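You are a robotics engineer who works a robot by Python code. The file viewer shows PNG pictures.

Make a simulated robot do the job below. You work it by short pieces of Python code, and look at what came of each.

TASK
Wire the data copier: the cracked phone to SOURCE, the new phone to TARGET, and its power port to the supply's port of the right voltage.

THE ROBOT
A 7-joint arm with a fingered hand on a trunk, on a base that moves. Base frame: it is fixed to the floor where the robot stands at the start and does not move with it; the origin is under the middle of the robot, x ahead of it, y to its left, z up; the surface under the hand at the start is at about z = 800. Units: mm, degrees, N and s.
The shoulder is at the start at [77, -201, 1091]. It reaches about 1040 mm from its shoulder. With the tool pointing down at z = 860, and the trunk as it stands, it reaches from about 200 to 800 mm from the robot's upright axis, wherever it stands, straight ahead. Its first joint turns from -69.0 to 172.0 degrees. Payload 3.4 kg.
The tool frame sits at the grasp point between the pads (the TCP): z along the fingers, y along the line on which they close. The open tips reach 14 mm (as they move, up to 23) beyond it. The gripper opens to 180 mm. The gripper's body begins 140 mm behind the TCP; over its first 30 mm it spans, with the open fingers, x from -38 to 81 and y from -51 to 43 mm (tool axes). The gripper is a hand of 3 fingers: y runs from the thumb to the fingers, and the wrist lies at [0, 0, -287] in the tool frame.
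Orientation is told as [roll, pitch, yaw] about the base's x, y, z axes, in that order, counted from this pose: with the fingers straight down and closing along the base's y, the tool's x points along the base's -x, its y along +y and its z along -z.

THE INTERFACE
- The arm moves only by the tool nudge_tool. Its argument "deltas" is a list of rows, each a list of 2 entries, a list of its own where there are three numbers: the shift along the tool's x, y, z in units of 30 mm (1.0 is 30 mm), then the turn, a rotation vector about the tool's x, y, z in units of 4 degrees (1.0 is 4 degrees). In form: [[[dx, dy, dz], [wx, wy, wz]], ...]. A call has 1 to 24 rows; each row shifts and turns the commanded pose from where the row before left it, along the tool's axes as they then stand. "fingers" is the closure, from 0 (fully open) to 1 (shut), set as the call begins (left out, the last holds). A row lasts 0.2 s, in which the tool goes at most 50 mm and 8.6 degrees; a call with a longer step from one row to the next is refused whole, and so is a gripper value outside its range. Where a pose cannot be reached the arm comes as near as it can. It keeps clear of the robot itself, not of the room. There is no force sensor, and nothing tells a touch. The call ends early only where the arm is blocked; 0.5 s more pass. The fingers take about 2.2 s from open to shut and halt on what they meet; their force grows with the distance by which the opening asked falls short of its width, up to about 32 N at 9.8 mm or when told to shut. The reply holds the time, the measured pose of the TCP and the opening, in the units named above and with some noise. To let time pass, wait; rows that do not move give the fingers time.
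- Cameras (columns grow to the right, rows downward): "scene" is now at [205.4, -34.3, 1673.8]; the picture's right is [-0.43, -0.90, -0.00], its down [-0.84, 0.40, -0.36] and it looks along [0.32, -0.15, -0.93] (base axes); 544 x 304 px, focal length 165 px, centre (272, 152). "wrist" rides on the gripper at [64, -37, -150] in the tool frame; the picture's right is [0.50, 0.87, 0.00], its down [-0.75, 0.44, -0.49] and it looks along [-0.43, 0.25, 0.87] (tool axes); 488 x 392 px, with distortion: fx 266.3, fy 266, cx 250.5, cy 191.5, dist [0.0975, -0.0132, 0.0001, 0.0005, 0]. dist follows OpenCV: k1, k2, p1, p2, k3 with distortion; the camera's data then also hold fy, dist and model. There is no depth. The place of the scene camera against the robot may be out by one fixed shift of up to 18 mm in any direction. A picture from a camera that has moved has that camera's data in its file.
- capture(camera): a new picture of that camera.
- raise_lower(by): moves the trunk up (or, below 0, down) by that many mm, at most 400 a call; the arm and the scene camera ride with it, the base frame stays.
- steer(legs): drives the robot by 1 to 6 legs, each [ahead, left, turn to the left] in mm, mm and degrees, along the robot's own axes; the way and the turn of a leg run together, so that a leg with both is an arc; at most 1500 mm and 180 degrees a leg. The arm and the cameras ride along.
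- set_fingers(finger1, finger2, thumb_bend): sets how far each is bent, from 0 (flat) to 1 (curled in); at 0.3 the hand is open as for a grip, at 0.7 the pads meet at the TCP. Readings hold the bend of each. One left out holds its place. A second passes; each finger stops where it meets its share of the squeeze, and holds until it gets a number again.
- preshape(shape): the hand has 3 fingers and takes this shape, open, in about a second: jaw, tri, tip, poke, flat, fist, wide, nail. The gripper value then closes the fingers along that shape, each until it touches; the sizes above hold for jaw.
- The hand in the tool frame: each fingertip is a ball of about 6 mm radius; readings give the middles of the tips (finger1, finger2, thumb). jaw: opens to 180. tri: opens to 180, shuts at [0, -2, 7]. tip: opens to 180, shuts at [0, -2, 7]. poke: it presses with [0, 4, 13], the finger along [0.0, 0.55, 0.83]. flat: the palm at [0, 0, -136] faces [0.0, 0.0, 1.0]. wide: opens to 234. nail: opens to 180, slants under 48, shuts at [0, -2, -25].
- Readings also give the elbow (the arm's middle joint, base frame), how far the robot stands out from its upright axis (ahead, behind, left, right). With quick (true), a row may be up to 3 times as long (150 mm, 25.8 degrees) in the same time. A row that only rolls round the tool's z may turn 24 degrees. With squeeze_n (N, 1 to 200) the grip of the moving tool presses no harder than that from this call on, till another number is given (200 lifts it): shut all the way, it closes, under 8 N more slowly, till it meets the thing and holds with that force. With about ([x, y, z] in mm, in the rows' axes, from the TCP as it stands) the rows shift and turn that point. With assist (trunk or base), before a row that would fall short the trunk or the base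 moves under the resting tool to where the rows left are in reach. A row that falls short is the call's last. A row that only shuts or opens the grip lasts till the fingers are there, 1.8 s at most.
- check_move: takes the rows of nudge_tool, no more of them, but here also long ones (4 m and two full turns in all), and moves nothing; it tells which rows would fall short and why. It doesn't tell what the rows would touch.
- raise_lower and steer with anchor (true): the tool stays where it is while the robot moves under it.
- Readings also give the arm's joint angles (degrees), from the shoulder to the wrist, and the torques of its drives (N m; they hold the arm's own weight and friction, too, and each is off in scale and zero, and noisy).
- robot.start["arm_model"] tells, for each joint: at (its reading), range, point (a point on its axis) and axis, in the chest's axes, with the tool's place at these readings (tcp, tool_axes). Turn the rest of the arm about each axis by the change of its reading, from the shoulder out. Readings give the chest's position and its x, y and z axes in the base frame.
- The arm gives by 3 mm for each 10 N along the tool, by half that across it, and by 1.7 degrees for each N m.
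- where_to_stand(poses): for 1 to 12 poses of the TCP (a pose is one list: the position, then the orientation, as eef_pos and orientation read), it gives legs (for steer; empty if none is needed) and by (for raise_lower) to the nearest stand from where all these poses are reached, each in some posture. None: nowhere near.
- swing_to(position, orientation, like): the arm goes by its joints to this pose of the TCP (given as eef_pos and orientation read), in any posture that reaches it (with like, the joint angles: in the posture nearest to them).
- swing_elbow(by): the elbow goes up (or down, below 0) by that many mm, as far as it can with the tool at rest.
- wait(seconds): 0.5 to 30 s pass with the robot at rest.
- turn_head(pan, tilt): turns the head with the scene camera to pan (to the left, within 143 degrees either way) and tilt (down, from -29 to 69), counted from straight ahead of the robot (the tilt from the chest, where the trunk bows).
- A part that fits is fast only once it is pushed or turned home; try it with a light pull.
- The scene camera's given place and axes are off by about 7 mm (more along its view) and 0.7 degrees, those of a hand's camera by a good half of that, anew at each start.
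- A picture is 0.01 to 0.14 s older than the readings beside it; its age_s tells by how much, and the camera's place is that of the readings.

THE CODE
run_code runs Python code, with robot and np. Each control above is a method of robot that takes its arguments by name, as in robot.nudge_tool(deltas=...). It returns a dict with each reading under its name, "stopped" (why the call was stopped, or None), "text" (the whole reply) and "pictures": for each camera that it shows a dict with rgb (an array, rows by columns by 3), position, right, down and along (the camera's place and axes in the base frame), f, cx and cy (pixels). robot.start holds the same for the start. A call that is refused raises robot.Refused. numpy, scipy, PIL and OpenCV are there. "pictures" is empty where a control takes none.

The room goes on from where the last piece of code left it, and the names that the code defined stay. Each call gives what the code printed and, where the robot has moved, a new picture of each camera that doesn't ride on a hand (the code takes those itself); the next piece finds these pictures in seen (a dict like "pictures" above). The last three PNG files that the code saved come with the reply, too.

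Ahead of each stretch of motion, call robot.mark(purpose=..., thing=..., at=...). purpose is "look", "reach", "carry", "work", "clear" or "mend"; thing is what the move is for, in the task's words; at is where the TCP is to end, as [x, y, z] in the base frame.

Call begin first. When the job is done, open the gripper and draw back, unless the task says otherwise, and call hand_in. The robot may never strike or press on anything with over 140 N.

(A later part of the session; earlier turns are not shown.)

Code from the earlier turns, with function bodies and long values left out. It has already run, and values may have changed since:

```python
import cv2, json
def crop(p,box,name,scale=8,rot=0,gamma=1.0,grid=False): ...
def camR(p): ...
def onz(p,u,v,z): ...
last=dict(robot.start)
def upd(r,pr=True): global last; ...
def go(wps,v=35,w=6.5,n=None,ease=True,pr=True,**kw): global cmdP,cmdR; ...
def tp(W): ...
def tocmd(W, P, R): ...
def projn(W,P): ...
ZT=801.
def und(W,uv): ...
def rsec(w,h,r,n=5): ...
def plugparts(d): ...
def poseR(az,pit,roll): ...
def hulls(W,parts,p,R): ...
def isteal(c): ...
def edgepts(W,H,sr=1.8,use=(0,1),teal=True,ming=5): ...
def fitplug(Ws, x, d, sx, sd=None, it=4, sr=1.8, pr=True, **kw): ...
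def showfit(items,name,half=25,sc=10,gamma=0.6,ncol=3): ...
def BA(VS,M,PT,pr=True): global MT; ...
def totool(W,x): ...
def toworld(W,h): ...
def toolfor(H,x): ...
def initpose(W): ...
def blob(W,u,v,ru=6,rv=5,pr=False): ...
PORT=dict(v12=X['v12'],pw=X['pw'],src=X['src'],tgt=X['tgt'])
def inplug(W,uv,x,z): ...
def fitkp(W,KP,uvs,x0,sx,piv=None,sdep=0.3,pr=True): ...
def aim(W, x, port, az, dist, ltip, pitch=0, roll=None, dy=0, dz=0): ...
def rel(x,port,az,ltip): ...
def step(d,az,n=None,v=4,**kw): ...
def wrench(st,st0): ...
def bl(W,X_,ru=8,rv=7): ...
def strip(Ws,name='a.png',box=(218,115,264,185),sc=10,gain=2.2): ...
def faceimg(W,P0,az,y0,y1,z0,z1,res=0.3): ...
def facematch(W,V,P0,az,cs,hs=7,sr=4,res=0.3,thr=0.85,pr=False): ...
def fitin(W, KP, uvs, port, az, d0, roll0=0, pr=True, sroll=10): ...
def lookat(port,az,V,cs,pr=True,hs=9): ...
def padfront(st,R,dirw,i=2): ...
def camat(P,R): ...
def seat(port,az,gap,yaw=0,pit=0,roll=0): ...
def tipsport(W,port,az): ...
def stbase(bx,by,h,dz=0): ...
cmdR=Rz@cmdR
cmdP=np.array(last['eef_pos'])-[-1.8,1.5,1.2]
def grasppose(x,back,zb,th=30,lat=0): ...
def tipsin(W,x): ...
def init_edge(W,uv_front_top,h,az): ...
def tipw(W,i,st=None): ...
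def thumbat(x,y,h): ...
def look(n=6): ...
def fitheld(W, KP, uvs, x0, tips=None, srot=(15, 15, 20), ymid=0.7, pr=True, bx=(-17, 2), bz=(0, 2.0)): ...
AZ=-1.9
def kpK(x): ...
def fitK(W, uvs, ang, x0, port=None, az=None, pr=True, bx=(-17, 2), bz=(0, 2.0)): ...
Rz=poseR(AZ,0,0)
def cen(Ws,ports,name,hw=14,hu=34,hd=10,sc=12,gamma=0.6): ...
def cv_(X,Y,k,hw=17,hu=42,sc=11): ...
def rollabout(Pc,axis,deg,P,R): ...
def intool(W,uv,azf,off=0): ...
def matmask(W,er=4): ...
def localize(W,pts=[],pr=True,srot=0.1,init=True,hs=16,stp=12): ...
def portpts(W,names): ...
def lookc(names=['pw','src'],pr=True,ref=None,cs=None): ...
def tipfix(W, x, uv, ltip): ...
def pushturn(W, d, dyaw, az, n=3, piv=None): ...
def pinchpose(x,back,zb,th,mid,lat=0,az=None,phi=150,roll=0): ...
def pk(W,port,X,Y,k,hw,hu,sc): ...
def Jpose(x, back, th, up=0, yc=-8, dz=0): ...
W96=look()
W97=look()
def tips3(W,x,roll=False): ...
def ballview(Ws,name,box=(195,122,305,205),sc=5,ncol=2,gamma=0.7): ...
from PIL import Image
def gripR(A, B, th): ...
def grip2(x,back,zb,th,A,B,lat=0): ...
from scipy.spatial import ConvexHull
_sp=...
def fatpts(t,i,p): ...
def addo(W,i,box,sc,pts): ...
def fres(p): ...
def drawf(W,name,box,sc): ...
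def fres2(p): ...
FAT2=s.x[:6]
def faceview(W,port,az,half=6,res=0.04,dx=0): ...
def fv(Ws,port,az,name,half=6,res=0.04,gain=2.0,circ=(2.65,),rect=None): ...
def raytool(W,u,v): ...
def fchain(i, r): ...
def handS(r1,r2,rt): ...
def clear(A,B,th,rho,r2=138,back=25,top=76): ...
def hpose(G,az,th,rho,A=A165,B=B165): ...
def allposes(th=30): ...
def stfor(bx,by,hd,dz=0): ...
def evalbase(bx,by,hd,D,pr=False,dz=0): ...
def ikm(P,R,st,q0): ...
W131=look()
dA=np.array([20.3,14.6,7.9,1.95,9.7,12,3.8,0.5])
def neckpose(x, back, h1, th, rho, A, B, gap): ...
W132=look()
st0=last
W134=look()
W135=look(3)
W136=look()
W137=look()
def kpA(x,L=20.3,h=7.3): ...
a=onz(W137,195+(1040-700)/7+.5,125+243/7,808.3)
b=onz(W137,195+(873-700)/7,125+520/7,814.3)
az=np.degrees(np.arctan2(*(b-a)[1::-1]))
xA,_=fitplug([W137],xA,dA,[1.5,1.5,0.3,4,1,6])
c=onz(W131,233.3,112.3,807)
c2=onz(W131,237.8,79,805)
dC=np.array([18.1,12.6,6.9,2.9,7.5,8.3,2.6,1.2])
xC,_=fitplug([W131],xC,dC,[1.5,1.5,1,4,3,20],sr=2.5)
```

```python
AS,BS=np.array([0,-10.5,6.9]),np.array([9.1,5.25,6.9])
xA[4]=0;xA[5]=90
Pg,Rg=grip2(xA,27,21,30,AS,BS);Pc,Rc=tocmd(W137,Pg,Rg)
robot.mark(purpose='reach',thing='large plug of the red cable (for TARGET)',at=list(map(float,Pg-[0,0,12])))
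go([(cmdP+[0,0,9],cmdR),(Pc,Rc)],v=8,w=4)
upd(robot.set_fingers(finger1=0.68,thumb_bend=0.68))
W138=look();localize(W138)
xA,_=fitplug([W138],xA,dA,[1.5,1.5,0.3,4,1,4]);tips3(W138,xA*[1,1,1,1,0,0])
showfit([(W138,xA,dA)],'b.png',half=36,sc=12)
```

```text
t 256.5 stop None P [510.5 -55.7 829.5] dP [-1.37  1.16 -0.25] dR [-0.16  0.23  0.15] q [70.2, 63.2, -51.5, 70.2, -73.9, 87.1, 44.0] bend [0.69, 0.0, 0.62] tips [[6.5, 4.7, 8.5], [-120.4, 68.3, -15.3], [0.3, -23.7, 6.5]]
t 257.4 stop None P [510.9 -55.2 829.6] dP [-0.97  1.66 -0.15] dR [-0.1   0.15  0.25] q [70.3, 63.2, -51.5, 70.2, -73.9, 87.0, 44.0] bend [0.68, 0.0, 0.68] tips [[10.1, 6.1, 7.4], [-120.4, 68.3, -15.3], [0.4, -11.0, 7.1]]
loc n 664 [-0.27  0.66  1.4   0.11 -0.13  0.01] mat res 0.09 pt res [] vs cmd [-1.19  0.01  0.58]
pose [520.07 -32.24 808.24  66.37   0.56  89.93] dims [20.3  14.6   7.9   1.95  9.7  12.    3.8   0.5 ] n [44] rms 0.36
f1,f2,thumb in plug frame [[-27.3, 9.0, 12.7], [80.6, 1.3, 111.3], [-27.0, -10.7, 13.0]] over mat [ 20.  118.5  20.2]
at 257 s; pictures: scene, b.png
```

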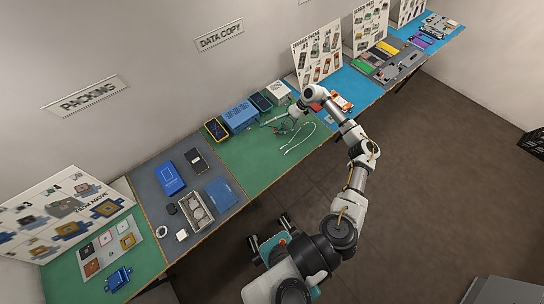

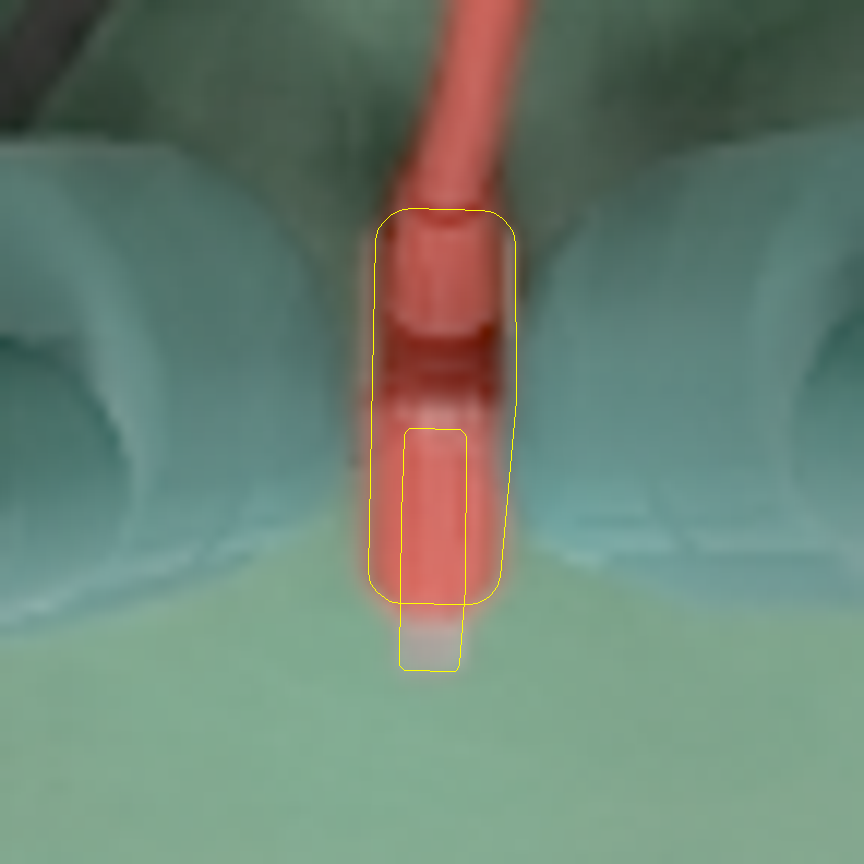

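```python
xA[2]=808.6;xA[4]=0
step([0.3,0.5,-11.0],xA[3],n=4)
W139=look();localize(W139);tips3(W139,xA);st0=last
ballview(['W138','W139'],'a.png',box=(205,125,295,215),sc=8)
```

```text
t 258.7 stop None P [510.7 -55.3 817.6] dP [-0.84  1.08 -1.15] dR [-0.1   0.15  0.25] q [69.2, 63.1, -51.7, 70.1, -73.9, 86.0, 43.4] bend [0.68, 0.0, 0.68] tips [[10.1, 6.1, 7.4], [-120.4, 68.3, -15.3], [0.4, -11.0, 7.1]]
loc n 558 [-1.39 -0.32 -0.39  0.05 -0.1  -0.02] mat res 0.09 pt res [] vs cmd [-0.73 -0.08  0.87]
f1,f2,thumb in plug frame [[-26.9, 9.1, 1.7], [81.0, 1.4, 100.3], [-26.6, -10.6, 1.9]] over mat [  9.3 107.9   9.5]
at 259 s; pictures: scene, a.png
```

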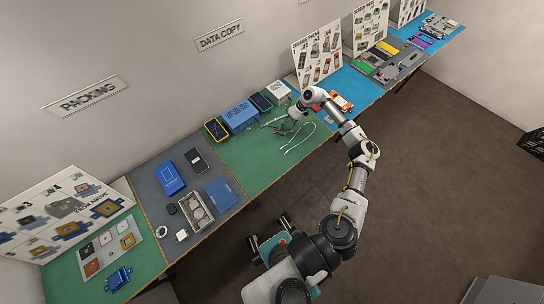

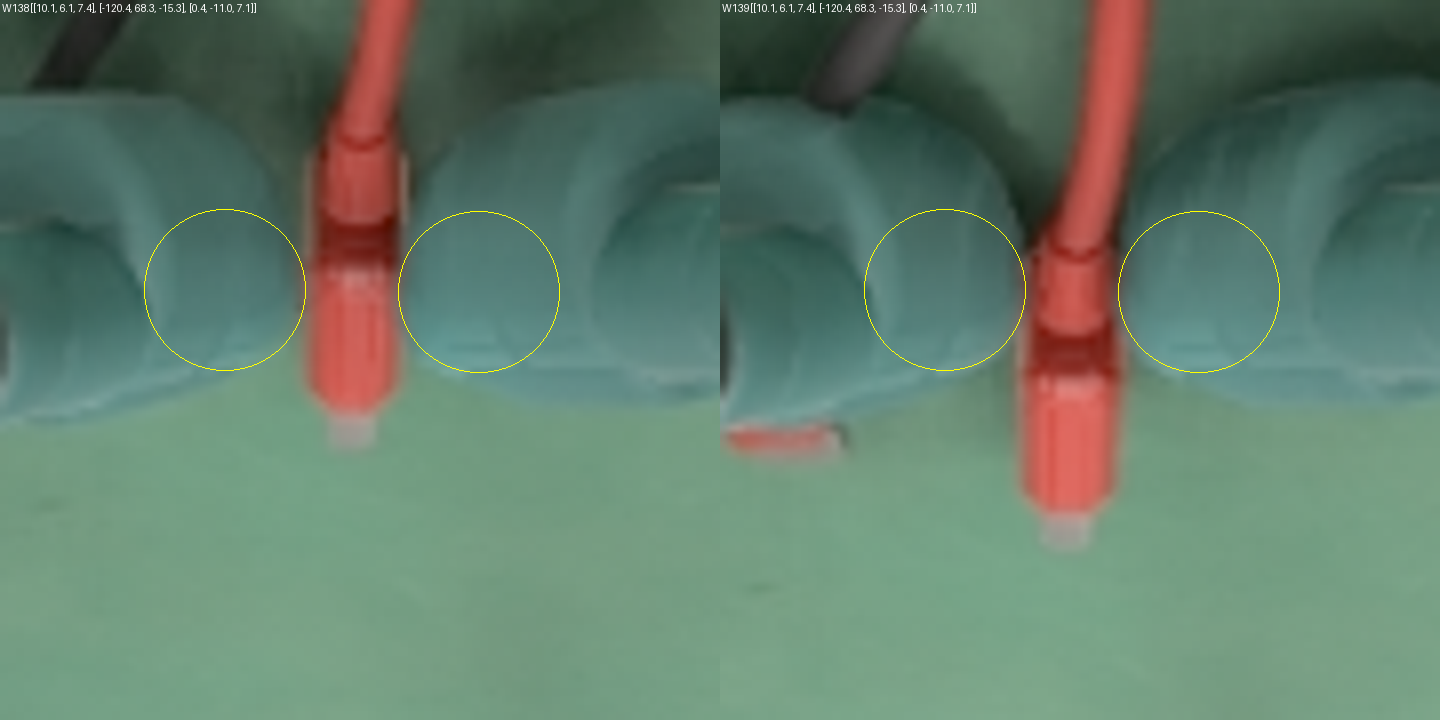

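```python
step([0,0.2,-0.8],xA[3],n=1)
upd(robot.set_fingers(finger1=0.76,thumb_bend=0.76))
upd(robot.wait(seconds=0.5))
W140=look();localize(W140);tips3(W140,xA);print(wrench(last,st0))
ballview(['W139','W140'],'a.png',box=(205,125,295,215),sc=8)
```

```text
t 259.1 stop None P [510.4 -55.  817.1] dP [-0.95  1.3  -0.85] dR [-0.1   0.15  0.25] q [69.1, 63.2, -51.6, 70.2, -73.9, 85.9, 43.3] bend [0.68, 0.0, 0.68] tips [[10.1, 6.1, 7.4], [-120.4, 68.3, -15.3], [0.4, -11.0, 7.1]]
t 260.1 stop None P [510.3 -55.1 817. ] dP [-1.05  1.2  -0.95] dR [-0.1   0.15  0.25] q [69.1, 63.2, -51.6, 70.3, -73.9, 85.9, 43.3] bend [0.69, 0.0, 0.69] tips [[6.3, 8.2, 7.1], [-120.4, 68.3, -15.3], [0.4, -3.0, 4.0]]
t 260.6 stop None P [510.3 -55.  817. ] dP [-1.05  1.3  -0.95] dR [-0.1   0.15  0.25] q [69.1, 63.2, -51.6, 70.3, -73.9, 85.9, 43.3] bend [0.69, 0.0, 0.69] tips [[6.3, 8.2, 7.1], [-120.4, 68.3, -15.3], [0.4, -3.0, 4.0]]
loc n 524 [-0.6   0.86 -0.11  0.05 -0.11 -0.06] mat res 0.09 pt res [] vs cmd [-1.28 -0.39  0.82]
f1,f2,thumb in plug frame [[-23.9, 9.7, 3.5], [80.5, 2.0, 99.4], [-25.7, -3.0, 5.8]] over mat [ 11.1 107.   13.4]
[-0.46 -0.89  0.88]
at 261 s; pictures: scene, a.png
```

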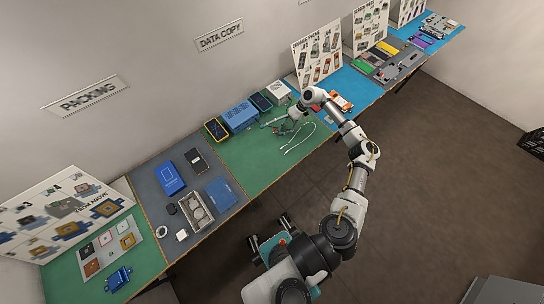

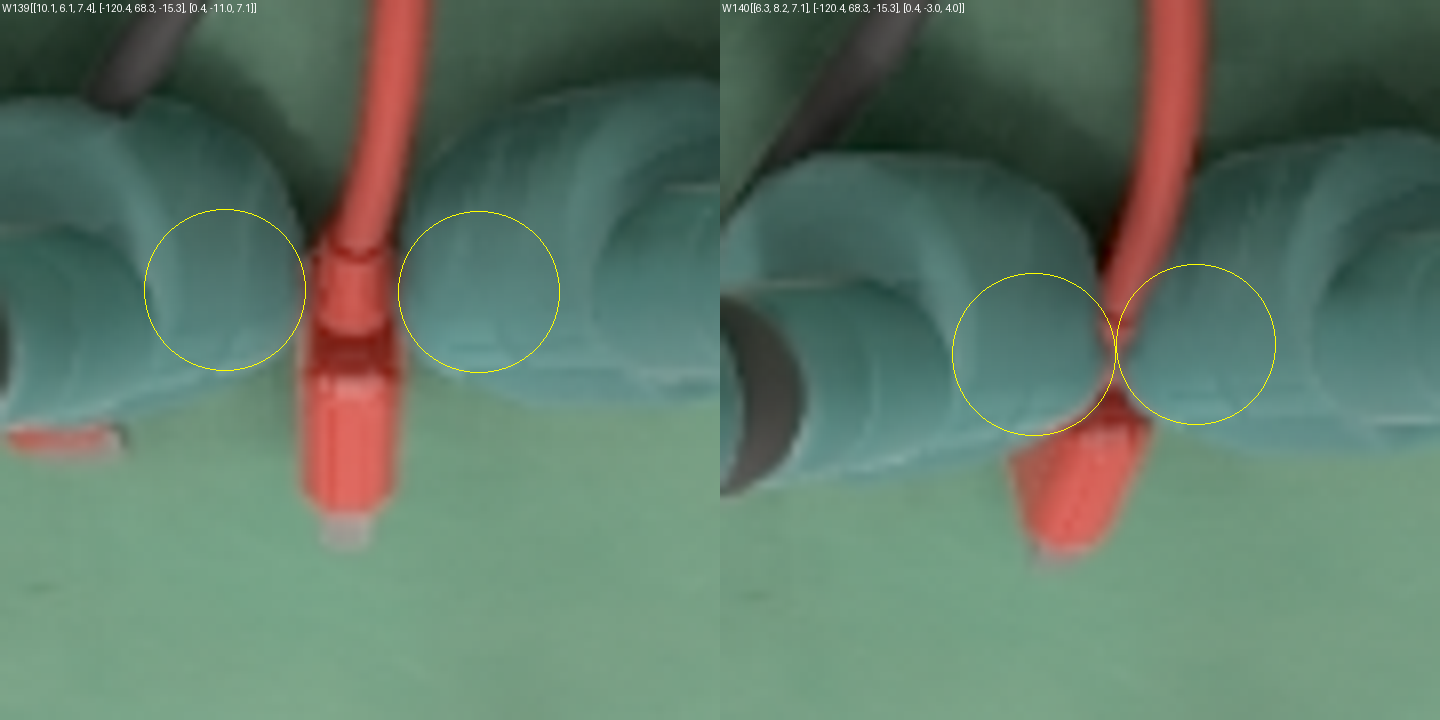

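```python
dA=np.array([20.3,15.4,7.9,1.95,9.7,12,3.9,0.5])
best=[]
for r0,p0 in((65,-8),(55,-12),(70,-14)):
    x0=np.r_[xA[:3]+poseR(xA[3],0,0)@[1.5,-1,0],xA[3]-11,p0,r0]
    y,_=fitplug([W140],x0,dA,[2,2,1,6,5,12],sr=2.5);best.append((W140,y,dA));tips3(W140,y)
showfit(best,'b.png',half=26,sc=10)
crop(W140,(230,150,275,205),'a.png',scale=18,gamma=0.9,grid=5)
```

```text
pose [520.63 -31.35 808.31  61.19  -7.87  79.5 ] dims [20.3  15.4   7.9   1.95  9.7  12.    3.9   0.5 ] n [28] rms 0.36
f1,f2,thumb in plug frame [[-26.0, 7.5, 0.2], [64.5, 9.4, 109.5], [-26.9, -5.3, 2.5]] over mat [ 11.1 107.   13.4]
pose [520.78 -31.31 808.4   61.45  -8.85  78.87] dims [20.3  15.4   7.9   1.95  9.7  12.    3.9   0.5 ] n [26] rms 0.36
f1,f2,thumb in plug frame [[-26.1, 7.8, -0.3], [62.6, 9.1, 110.6], [-27.1, -5.0, 1.9]] over mat [ 11.1 107.   13.4]
pose [521.95 -30.71 809.03  60.39  -9.1   76.88] dims [20.3  15.4   7.9   1.95  9.7  12.    3.9   0.5 ] n [22] rms 0.37
f1,f2,thumb in plug frame [[-27.2, 8.0, -1.3], [60.9, 11.3, 110.0], [-28.0, -4.8, 1.0]] over mat [ 11.1 107.   13.4]
at 261 s; pictures: b.png, a.png
```

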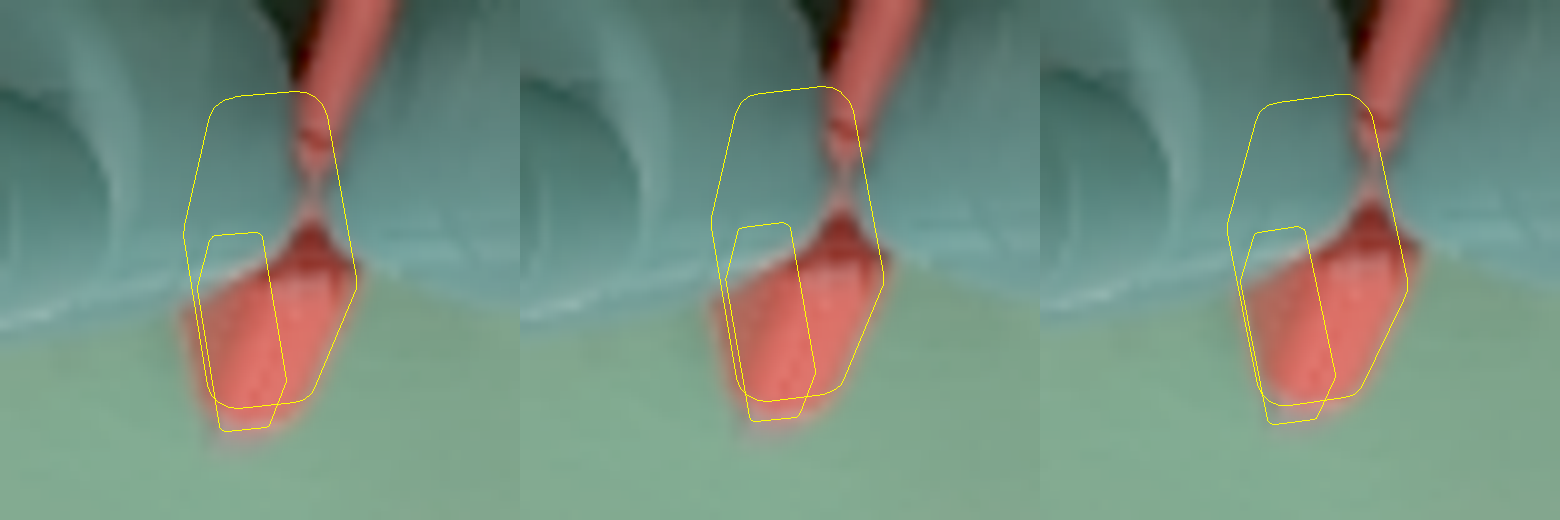

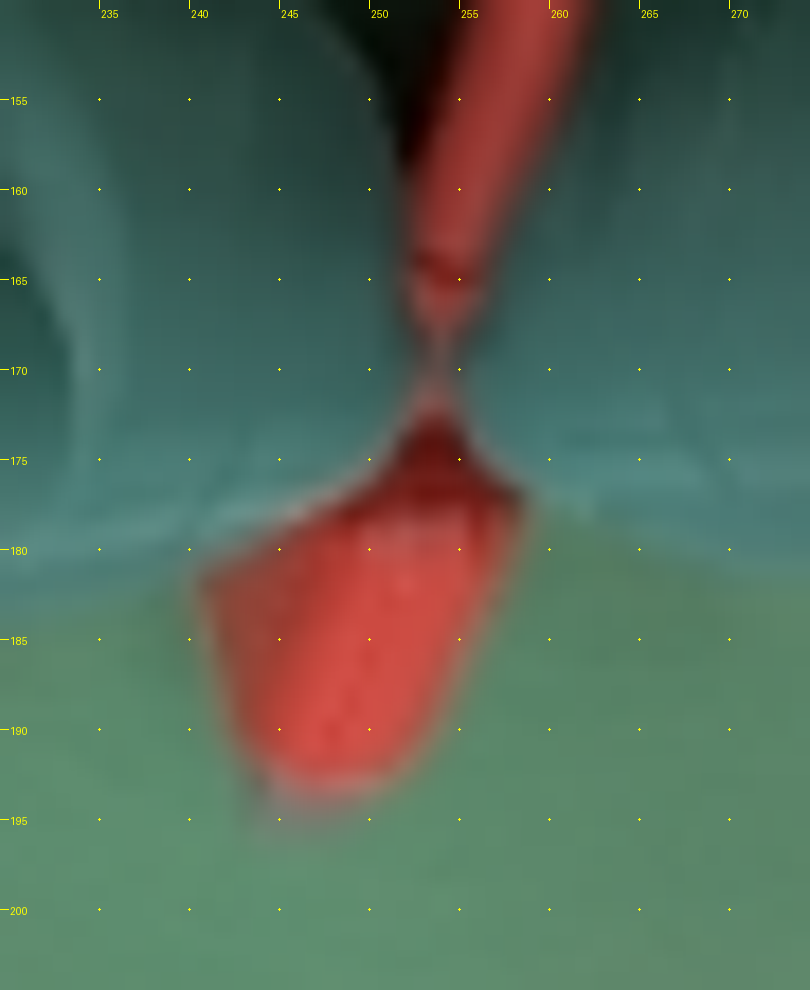

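```python
xh=np.array([521.6,-30.6,808.9,60.7,-8.5,78.]);H=totool(W140,xh)
def plugtool(H,port,dist,ltip,roll,dz=0,pitch=0,az=AZ,dy=0):
    R=poseR(az,pitch,0);tipw=port+poseR(az,0,0)@np.array([-dist,dy,dz]);return toolfor(H,np.r_[tipw-R[:,0]*ltip,az,pitch,roll])
def hclear(P,R,st=None,pr=True):
    t=np.array((st or last)['fingertips']);C,rad=handS(np.hypot(*t[0,:2]),np.hypot(*t[1,:2]),abs(t[2,1]));X=P+C@R.T;cm=X[:,2]-rad-ZT;o={'mat':(cm.min().round(1),int(cm.argmin()))}
    Y=(X-PORT['pw'])@Rz
    for nm,(y0,y1,top) in dict(cop=(-36,162,877),yel=(190,270,852),teal=(-143,-63,852),sup=(-300,-172,877)).items():
        d=np.sqrt(np.maximum(-Y[:,0],0)**2+np.maximum(np.maximum(y0-Y[:,1],Y[:,1]-y1),0)**2+np.maximum(X[:,2]-top,0)**2)-rad;o[nm]=(d.min().round(1),int(d.argmin()))
    if pr: print({k:(float(v[0]),v[1]) for k,v in o.items()})
    return o
for roll in(0,8,15,25,35):
    P,R=plugtool(H,PORT['tgt'],-9.7,9.7,roll);print(roll,ikm(P,R,last,np.array(last['joint angles'])),(P-R[:,2]*287).round());hclear(P,R)
Pm,Rm=plugtool(H,PORT['tgt'],95,9.7,70,dz=-10,az=25,dy=-60,pitch=-5);print(Pm)
robot.mark(purpose='carry',thing='large plug of the red cable to TARGET',at=list(map(float,Pm)))
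go([(cmdP+poseR(66,0,0)@[14,0,7],cmdR),tocmd(W140,Pm,Rm)],v=16,w=5)
W141=lookc(names=['tgt']);st0=last
ballview(['W140','W141'],'a.png',box=(210,135,300,215),sc=8)
Image.fromarray(W141['rgb'].astype(np.uint8)).resize((976,784),Image.LANCZOS).save('b.png')
```

```text
0 (array([ 110.78,    7.66, -124.22,   92.38, -143.26,  104.81,  161.01]), np.float64(0.0896246608400483), np.float64(10.19236648911594)) [451. 344. 908.]
{'mat': (0.5, 7), 'cop': (19.8, 26), 'yel': (-8.9, 14), 'teal': (177.1, 27), 'sup': (285.0, 27)}
8 (array([ 110.01,   13.22, -118.01,   95.35, -143.94,  102.76,  161.18]), np.float64(0.08550113760203616), np.float64(10.823109242208375)) [451. 333. 937.]
{'mat': (6.7, 7), 'cop': (19.8, 26), 'yel': (7.2, 14), 'teal': (175.1, 27), 'sup': (283.0, 27)}
15 (array([ 108.44,   18.23, -112.05,   97.74, -144.6 ,  100.92,  160.74]), np.float64(0.08188891299640694), np.float64(11.26063489075645)) [451. 319. 960.]
{'mat': (12.6, 7), 'cop': (19.8, 26), 'yel': (20.9, 14), 'teal': (173.4, 27), 'sup': (281.3, 27)}
25 (array([ 104.7 ,   25.21, -102.63,  100.72, -145.24,   98.07,  159.35]), np.float64(0.07595398171244425), np.float64(12.645264302491853)) [450. 296. 991.]
{'mat': (15.6, 2), 'cop': (19.8, 26), 'yel': (38.7, 13), 'teal': (171.1, 27), 'sup': (278.6, 28)}
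35 (array([  99.1 ,   31.51,  -91.93,  103.05, -145.21,   94.92,  157.22]), np.float64(0.06881699702211999), np.float64(14.781141197466496)) [ 449.  267. 1016.]
{'mat': (17.5, 2), 'cop': (19.8, 26), 'yel': (54.3, 13), 'teal': (168.3, 28), 'sup': (275.8, 28)}
[569.89  14.85 840.04]
t 263.2 stop None P [570.1  17.  837.6] dP [-1.07  1.76 -1.61] dR [-0.14  0.22  0.21] q [70.9, 66.3, -55.1, 98.0, -98.0, 62.0, 100.6] bend [0.69, 0.0, 0.75] tips [[6.3, 8.2, 7.1], [-120.4, 68.3, -15.3], [0.4, -3.0, 4.0]]
loc n 201 [-0.36  0.32 -0.05 -0.03 -0.09 -0.06] mat res 0.15 pt res [[0.12, -0.21], [0.18, 0.07], [0.21, 0.11], [0.2, 0.05], [0.2, 0.11], [0.18, 0.23]] vs cmd [-1.59 -0.33  0.19]
at 263 s; pictures: scene, a.png, b.png
```

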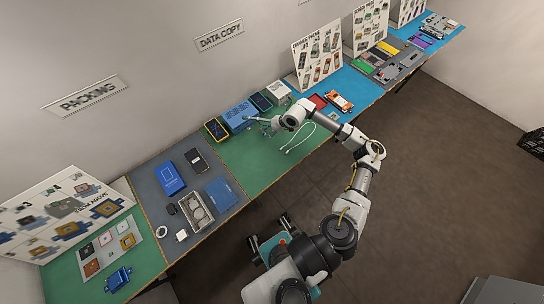

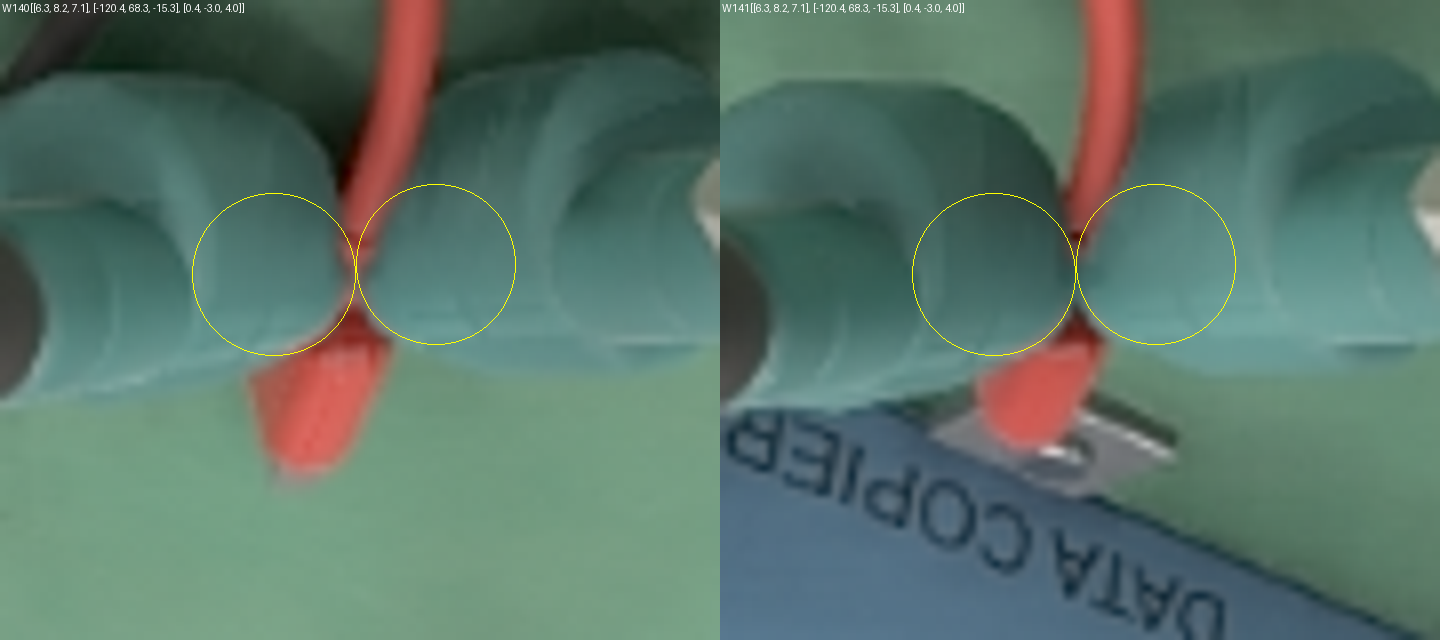

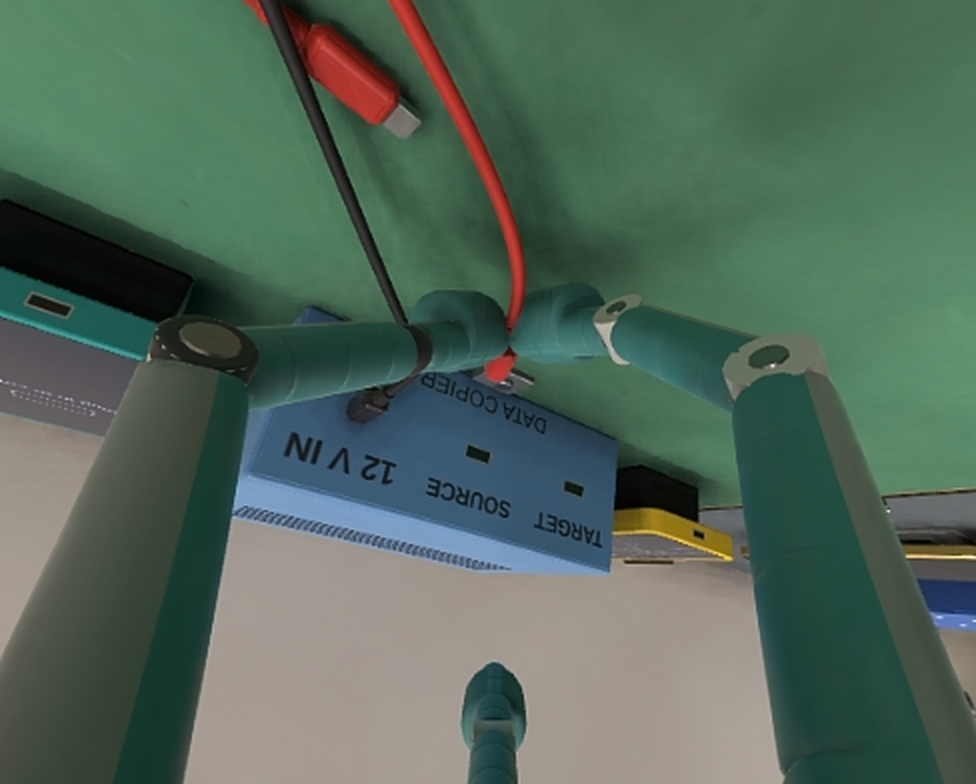

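```python
np.set_printoptions(linewidth=200)
print(W139['rgb'][180,238:260].round().astype(int).T);print(W139['rgb'][184:198,248].round().astype(int).T)
```

```text
[[ 76  74  76  88 119 148 178 204 199 210 211 211 206 206 192 160 133 110  90  83  80  80]
 [116 113 111 105  94  72  63  68  57  69  71  72  68  70  68  66  87 113 123 126 125 124]
 [ 89  88  86  82  76  60  53  60  48  60  62  63  59  61  58  53  69  89  95  96  95  94]]
[[211 211 211 205 185 170 146 132 124 113  92  88  88  89]
 [ 73  72  73  75  82 113 124 126 128 132 130 135 137 138]
 [ 64  63  64  66  74 105 117 117 117 114 104 105 105 106]]
at 263 s; pictures: none, as the robot has not moved
```

```python
def polyeq(V):
    e=ConvexHull(V).equations;_,i=np.unique(e.round(5),axis=0,return_index=True);return e[i].astype(np.float32)
def loft(secs): return np.vstack([np.c_[np.full(len(s),x),s] for x,s in secs])
def parts2(d):
    L,w,h,r,l,mw,mh,mr,cf,cr,ct,r1,r2,Lr=d
    body=loft([(-L,rsec(w-2*cr,h-2*cr,max(r-cr,.1),4)),(-L+cr,rsec(w,h,r,4)),(-cf,rsec(w,h,r,4)),(0,rsec(w-2*cf,h-2*cf,max(r-cf,.1),4))])
    sh=loft([(-.5,rsec(mw,mh,mr,3)),(l-2*ct,rsec(mw,mh,mr,3)),(l,rsec(mw-2*ct,max(mh-2*ct,.3),max(mr-ct,.05),3))])
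    rl=loft([(-L+.5,rsec(2*r1,2*r1,9,4)),(-L-Lr,rsec(2*r2,2*r2,9,4))])
    return [polyeq(body),polyeq(sh),polyeq(rl)]
YCC=np.array([[.299,.587,.114],[-.1687,-.3313,.5],[.5,-.4187,-.0813]])
class View:
    def __init__(s,W,x,pad=5,ss=3,decal=None,d=None,excl=None,box=None):
        R=poseR(*x[3:6]);L=d[0];c=np.array([[a,b,e] for a in(-L-3,d[4]) for b in(-d[1]/2,d[1]/2) for e in(-d[2]/2,d[2]/2)])@R.T+x[:3];uv=projn(W,c)
        x0,y0=np.maximum(np.floor(uv.min(0)-pad).astype(int),0);x1,y1=np.minimum(np.ceil(uv.max(0)+pad).astype(int),[488,392])
        if box: x0,y0,x1,y1=box
        s.box=(x0,y0,x1,y1);s.W=W;s.ss=ss;s.sh=(y1-y0,x1-x0)
        gu=x0-.5+(np.arange((x1-x0)*ss)+.5)/ss;gv=y0-.5+(np.arange((y1-y0)*ss)+.5)/ss;U,V=np.meshgrid(gu,gv)
        s.D=(und(W,np.c_[U.ravel(),V.ravel()])@camR(W).T).astype(np.float32);s.img=W['rgb'][y0:y1,x0:x1]@YCC.T
        yy,xx=np.mgrid[y0:y1,x0:x1];q=np.c_[xx.ravel(),yy.ravel()];m=np.ones(len(q),bool);P,Rt=tp(W)
        for i in(0,2):
            t=np.array(W['st']['fingertips'][i])
            for Vv,mg in((t+_sp[::3]*6.2,1.6),(fatpts(t,i,FAT2)[::2],1.2)):
                e=ConvexHull(projn(W,P+Vv@Rt.T)).equations;m&=(q@e[:,:2].T+e[:,2]).max(1)>mg
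        e=ConvexHull(uv).equations;m&=(q@e[:,:2].T+e[:,2]).max(1)<pad-1
        if excl is not None: m&=~excl(q)
        s.m=m.reshape(s.sh);a=(U-U.mean())/np.ptp(U)*2;b=(V-V.mean())/np.ptp(V)*2;s.bg=[np.ones_like(a),a,b,a*a,a*b,b*b];s.tface=None
        if decal is not None:
            port,az,(dw,dh,rim)=decal;Rq=poseR(az,0,0);t=((port-W['position'])@Rq[:,0])/(s.D@Rq[:,0]);X=(W['position']+s.D*t[:,None]-port)@Rq;dd=np.maximum(np.abs(X[:,1])-dw/2,np.abs(X[:,2])-dh/2).reshape(U.shape)
            i1=np.clip(.5-dd/.22,0,1);i2=np.clip(.5-(dd-rim)/.22,0,1);s.bg=[k*(1-i2) for k in s.bg]+[i1,i2-i1];s.tface=t
    def render(s,x,EQ):
        R=poseR(*x[3:6]).astype(np.float32);o=((s.W['position']-x[:3])@R).astype(np.float32);D=s.D@R;n=len(D);T=np.full(n,1e9,np.float32) if s.tface is None else s.tface.astype(np.float32).copy();K=np.full(n,-1);N=np.zeros((n,3),np.float32)
        for k,e in enumerate(EQ):
            den=D@e[:,:3].T;t=-(e[:,:3]@o+e[:,3])/np.where(np.abs(den)<1e-7,1e-7,den);ti=np.where(den<0,t,-1e9);j=ti.argmax(1);t0=ti[np.arange(n),j];t1=np.where(den>0,t,1e9).min(1)
            h=(t0<t1)&(t0<T);T[h]=t0[h];K[h]=k;N[h]=e[j[h],:3]
        return K,N
    def model(s,x,EQ):
        K,N=s.render(x,EQ);shp=s.bg[0].shape;B=[b*(K<0).reshape(shp) for b in s.bg]
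        for k in range(3):
            m=(K==k).astype(np.float32);fs=[m,m*N[:,1],m*N[:,2]]+([m*N[:,0],m*N[:,1]*N[:,2],m*N[:,1]**2] if k==0 else [m*N[:,1]**2] if k==1 else [])
            B+=[f.reshape(shp) for f in fs]
        B=np.stack(B,-1).astype(np.float32);out=np.zeros(s.sh+(3,))
        for sg,chs in((0.45,[0]),(1.05,[1,2])):
            A=cv2.resize(cv2.GaussianBlur(B,(0,0),sg*s.ss),s.sh[::-1],interpolation=cv2.INTER_AREA).astype(float);Am=A[s.m]
            c=np.linalg.solve(Am.T@Am+1e-3*np.eye(Am.shape[1]),Am.T@s.img[s.m][:,chs]);out[...,chs]=A@c
        return out
    def res(s,x,EQ): return (s.model(x,EQ)-s.img)[s.m].ravel()/6.
def gn(f,z0,steps,it=6,pr=False):
    z=np.array(z0,float);r=f(z);lam=0.01;rho=lambda r:np.sum(2*(np.sqrt(1+r*r)-1))
    for k in range(it):
        J=np.array([(f(z+np.eye(len(z))[i]*steps[i])-f(z-np.eye(len(z))[i]*steps[i]))/2 for i in range(len(z))]).T;w=1/np.sqrt(1+r*r);A=J.T@(J*w[:,None]);g=J.T@(w*r);ok=False
        for mult in(1.6,1,0.4):
            dz=-mult*np.linalg.solve(A+lam*np.diag(np.diag(A))*0.1,g)*steps;r2=f(z+dz)
            if rho(r2)<rho(r): z=z+dz;r=r2;ok=True;break
        if not ok or np.abs(dz/steps).max()<0.15: break
    return z,r,np.sqrt(np.diag(np.linalg.inv(A)))*steps
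def showv(items,name,sc=8):
    T=[]
    for V,x,d in items:
        m=V.model(x,parts2(d));inv=np.linalg.inv(YCC).T;a=V.img@inv;b=np.where(V.m[...,None],m@inv,a*.3);T.append(np.vstack([a,b]))
    h=max(t.shape[0] for t in T);im=np.hstack([np.pad(t,((0,h-t.shape[0]),(0,2),(0,0))) for t in T])
    Image.fromarray((np.clip(im/255,0,1)**0.75*255).astype(np.uint8)).resize((im.shape[1]*sc,im.shape[0]*sc),Image.BICUBIC).save(name)
DA=np.array([20.5,15.4,7.9,1.95,9.7,12,4.2,0.4,0.8,0.8,0.5,3.3,2.6,10.3])
xs1=np.array([513.2,-36.45,808.7,81.4,0,90.]);xs2=np.array([520.07,-32.24,808.7,66.4,0,90])
VA=[View(W,xs1,d=DA) for W in(W131,W132,W134,W97,W96)]+[View(W,xs2,d=DA) for W in(W138,W139)]
import time;t0=time.time();EQ=parts2(DA);[V.res(xs1,EQ) for V in VA];print(time.time()-t0)
showv([(V,xs1 if i<5 else xs2,DA) for i,V in enumerate(VA)],'a.png',sc=5)
```

```text
0.44768261909484863
at 263 s; pictures: a.png
```

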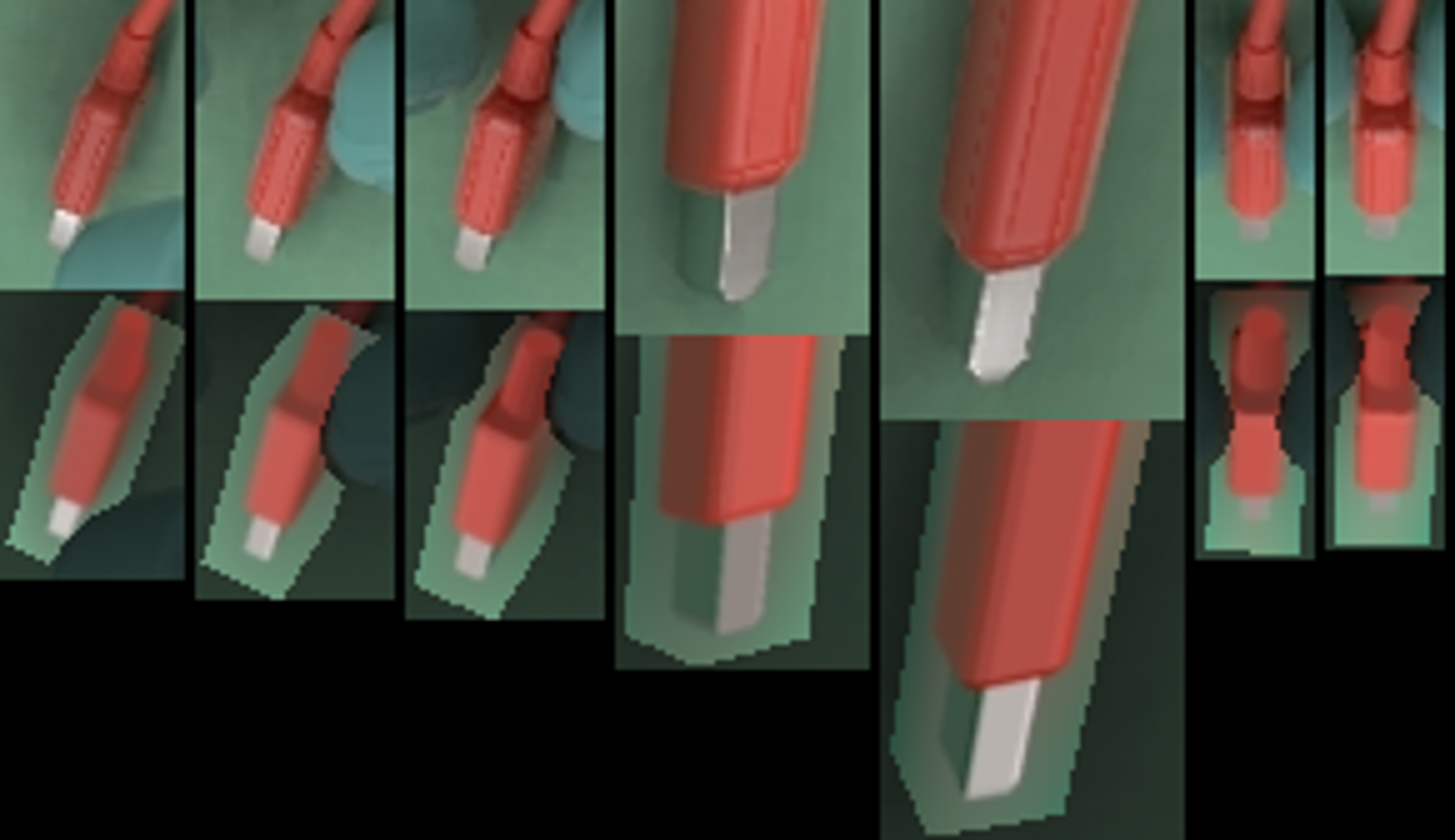

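```python
def calib(Vs,xs,D,idx,sd,standing=True,it=3,sp=(0.35,0.35,1.0)):
    # joint fit of dims and per-view (x,y,az), plug resting on the mat
    D=D.copy();D0=D.copy();xs=[x.copy() for x in xs];x0=[x.copy() for x in xs];n=len(Vs);m=len(idx);st=np.array([.15,.15,.6]);pi=[0,1,3]
    def rv(i,x,D,EQ): x=x.copy();x[2]=ZT+(D[1] if standing else D[2])/2;return Vs[i].res(x,EQ)
    for k in range(it):
        EQ=parts2(D);EQs=[]
        for j in idx:
            e=np.zeros(len(D));e[j]=0.2;EQs.append((D+e,parts2(D+e),D-e,parts2(D-e)))
        A=np.zeros((m+3*n,)*2);g=np.zeros(m+3*n);tot=0
        for i in range(n):
            r=rv(i,xs[i],D,EQ);w=1/np.sqrt(1+r*r)/6;J=[(rv(i,xs[i],a,b)-rv(i,xs[i],c,d))/0.4 for a,b,c,d in EQs]
            for j,s_ in zip(pi,st):
                e=np.zeros(6);e[j]=s_;J.append((rv(i,xs[i]+e,D,EQ)-rv(i,xs[i]-e,D,EQ))/2/s_)
            J=np.array(J).T;ii=list(range(m))+[m+3*i+j for j in range(3)];A[np.ix_(ii,ii)]+=J.T@(J*w[:,None]);g[ii]+=J.T@(w*r);tot+=np.sum(np.sqrt(1+r*r)-1)
        pr=np.r_[sd,np.tile(sp,n)];dv=np.r_[(D-D0)[idx],np.concatenate([(a-b)[pi] for a,b in zip(xs,x0)])];dz=-1.3*np.linalg.solve(A+np.diag(1/pr**2),g+dv/pr**2)
        D[idx]+=dz[:m];D[[7,8,9,10]]=np.maximum(D[[7,8,9,10]],0.25)
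        for i in range(n): xs[i][pi]+=dz[m+3*i:m+3*i+3];xs[i][2]=ZT+(D[1] if standing else D[2])/2
        print(round(tot),D.round(2))
    return D,xs
t0=time.time()
DA,xsA=calib(VA,[xs1]*5+[xs2]*2,DA,[0,1,2,3,4,5,6,8,9,10],np.array([1,1,.7,.7,1,.5,.5,.5,.5,.5]),it=4);print(time.time()-t0,np.array(xsA))
showv([(V,x_,DA) for V,x_ in zip(VA,xsA)],'a.png',sc=5)
```

```text
9559 [21.27 15.46  8.    2.11  9.7  12.    4.19  0.4   1.04  1.01  0.59  3.3   2.6  10.3 ]
7903 [21.84 15.46  7.99  2.15  9.62 12.06  4.27  0.4   1.18  1.15  0.68  3.3   2.6  10.3 ]
6929 [22.33 15.59  8.03  2.32  9.49 12.12  4.32  0.4   1.35  1.15  0.77  3.3   2.6  10.3 ]
6359 [22.69 15.77  8.12  2.56  9.37 12.12  4.27  0.4   1.47  1.17  0.81  3.3   2.6  10.3 ]
29.994251012802124 [[512.98 -36.13 808.89  80.91   0.    90.  ]
 [512.79 -36.01 808.89  80.45   0.    90.  ]
 [513.25 -35.97 808.89  81.53   0.    90.  ]
 [512.82 -35.64 808.89  80.78   0.    90.  ]
 [512.85 -35.69 808.89  80.57   0.    90.  ]
 [519.9  -32.38 808.89  66.35   0.    90.  ]
 [520.24 -32.55 808.89  66.32   0.    90.  ]]
at 263 s; pictures: a.png
```

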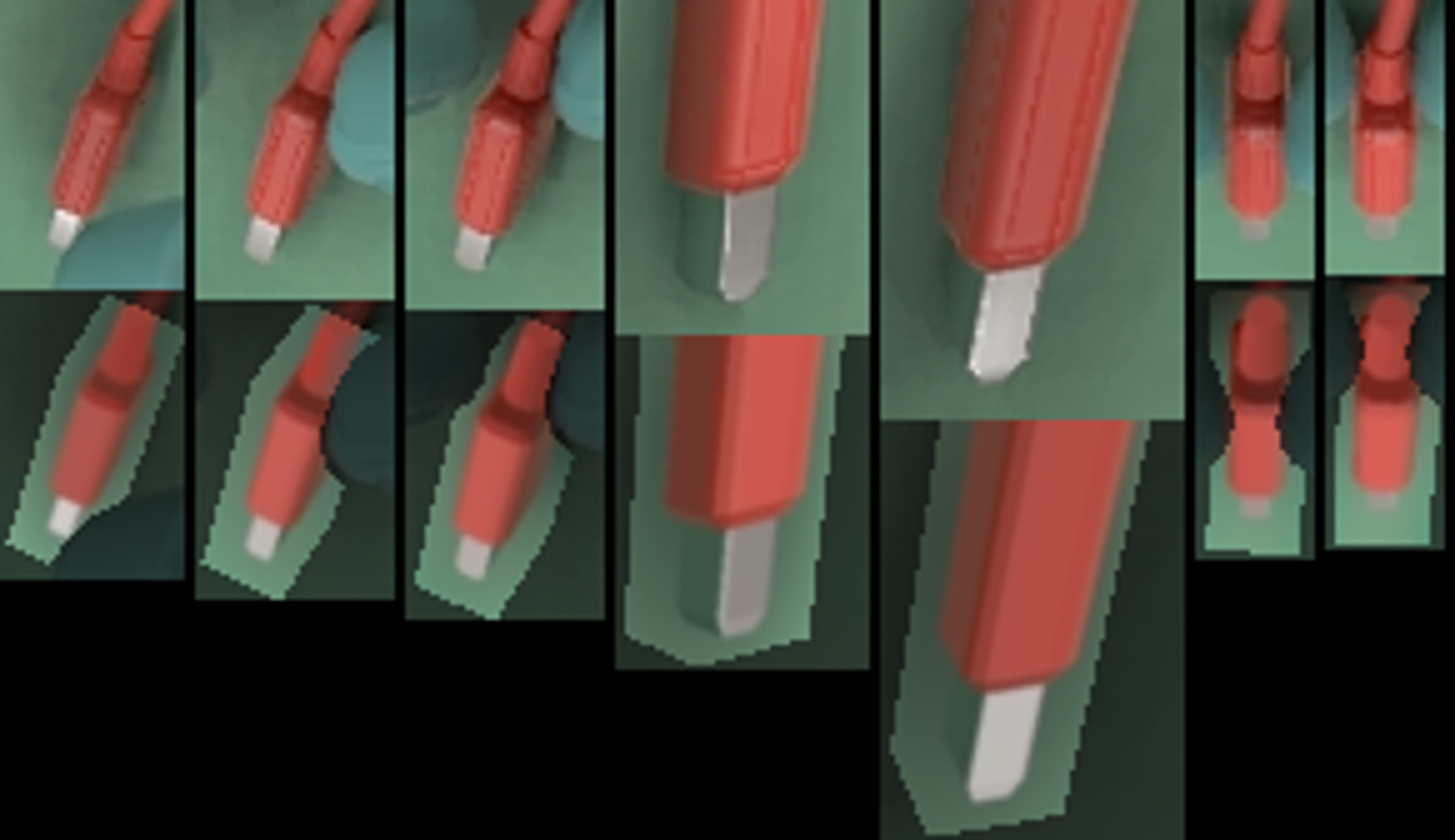

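```python
DA[13]=9
DA,xsA=calib(VA,xsA,DA,[0,1,2,3,4,5,6,8,9,10,11,13],np.array([1,1,.7,.7,1,.5,.5,.5,.5,.5,.5,1]),it=7);print(np.array(xsA))
def fitheld(W,x0,D,back=None,sb=2.0,up=0,su=1.5,sl=0.8,decal=None,sa=(10,10,15),pr=True,it=7,pad=5,excl=None,port=None):
    V=View(W,x0,d=D,decal=decal,pad=pad,excl=excl);EQ=parts2(D);P,R=tp(W);T=P+np.array(W['st']['fingertips'])[[0,2]]@R.T;m=T.mean(0)
    Cm=camR(W);ray=x0[:3]-W['position'];ray/=np.linalg.norm(ray);e1=np.cross(Cm[:,1],ray);e1/=np.linalg.norm(e1);Bm=np.array([e1,np.cross(ray,e1),ray]).T
    back=D[0]+4 if back is None else back;upv=-R[:,2]
    def X(z): return np.r_[x0[:3]+Bm@z[:3],x0[3:]+z[3:]]
    def loc(x,q):
        Rx=poseR(*x[3:]);f=Rx[:,0];s_=T[0]-T[1];s_-=f*(s_@f);s_/=np.linalg.norm(s_);return (q-x[:3])@np.array([f,s_,np.cross(f,s_)]).T
    def f(z):
        x=X(z);l=loc(x,m);p=[(l[0]+back)/sb,l[1]/sl,(l[2]-up)/su]+list(z[3:]/sa)
        if port is not None: p+=list(((port-x[:3])@poseR(*x[3:]))[1:]/0.3)
        return np.r_[V.res(x,EQ),np.repeat(p,16)/4*2.5]
    z,r,sg=gn(f,np.zeros(6),np.array([.15,.15,.6,.7,.7,1.2]),it=it);x=X(z)
    if pr: print('pose',x,'sig',(sg*2.5).round(1),'pinch',loc(x,m).round(1),'rms',round(6*r[:-96].std(),1))
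    return x,V
x140,V140=fitheld(W140,xh,DA,back=27)
x0=toworld(W141,totool(W140,x140));piv=x0[:3]-poseR(*x0[3:])[:,0]*27;x0[4]-=6;x0[:3]=piv+poseR(*x0[3:])[:,0]*27
x141,V141=fitheld(W141,x0,DA,back=27,pad=4);print(toworld(W141,totool(W140,x140)))
showv([(VA[2],xsA[2],DA),(VA[6],xsA[6],DA),(V140,x140,DA),(V141,x141,DA)],'a.png',sc=9)
```

```text
6188 [22.72 15.82  8.16  2.64  9.25 12.26  4.21  0.4   1.56  1.12  0.85  2.92  2.6   9.68]
5770 [22.65 15.78  8.17  2.59  9.23 12.33  4.21  0.4   1.55  1.11  0.87  2.77  2.6  10.19]
5680 [22.64 15.82  8.16  2.55  9.22 12.33  4.21  0.4   1.59  1.11  0.9   2.7   2.6  10.61]
5636 [22.62 15.82  8.15  2.53  9.22 12.35  4.23  0.4   1.59  1.1   0.9   2.68  2.6  10.97]
5594 [22.61 15.85  8.14  2.51  9.22 12.33  4.21  0.4   1.59  1.12  0.89  2.69  2.6  11.33]
5555 [22.57 15.88  8.12  2.49  9.24 12.38  4.22  0.4   1.54  1.14  0.9   2.7   2.6  11.78]
5508 [22.62 15.92  8.1   2.47  9.21 12.44  4.21  0.4   1.57  1.14  0.89  2.73  2.6  12.03]
[[513.   -36.22 808.96  80.8    0.    90.  ]
 [512.75 -36.13 808.96  80.48   0.    90.  ]
 [513.26 -35.97 808.96  81.73   0.    90.  ]
 [512.86 -35.52 808.96  80.74   0.    90.  ]
 [512.75 -35.63 808.96  80.33   0.    90.  ]
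 [519.97 -32.39 808.96  66.25   0.    90.  ]
 [520.23 -32.73 808.96  66.     0.    90.  ]]
pose [520.21 -33.54 811.43  56.95  -1.28  85.52] sig [0.2 0.2 1.1 0.4 0.6 1.8] pinch [-24.   -0.2   1.3] rms 3.9
pose [589.15  26.44 832.45  23.17   0.71  85.81] sig [0.2 0.1 1.1 0.5 0.5 2.2] pinch [-21.1   0.    1.3] rms 9.4
[591.89  27.45 833.28  22.27   2.64  77.63]
at 263 s; pictures: a.png
```

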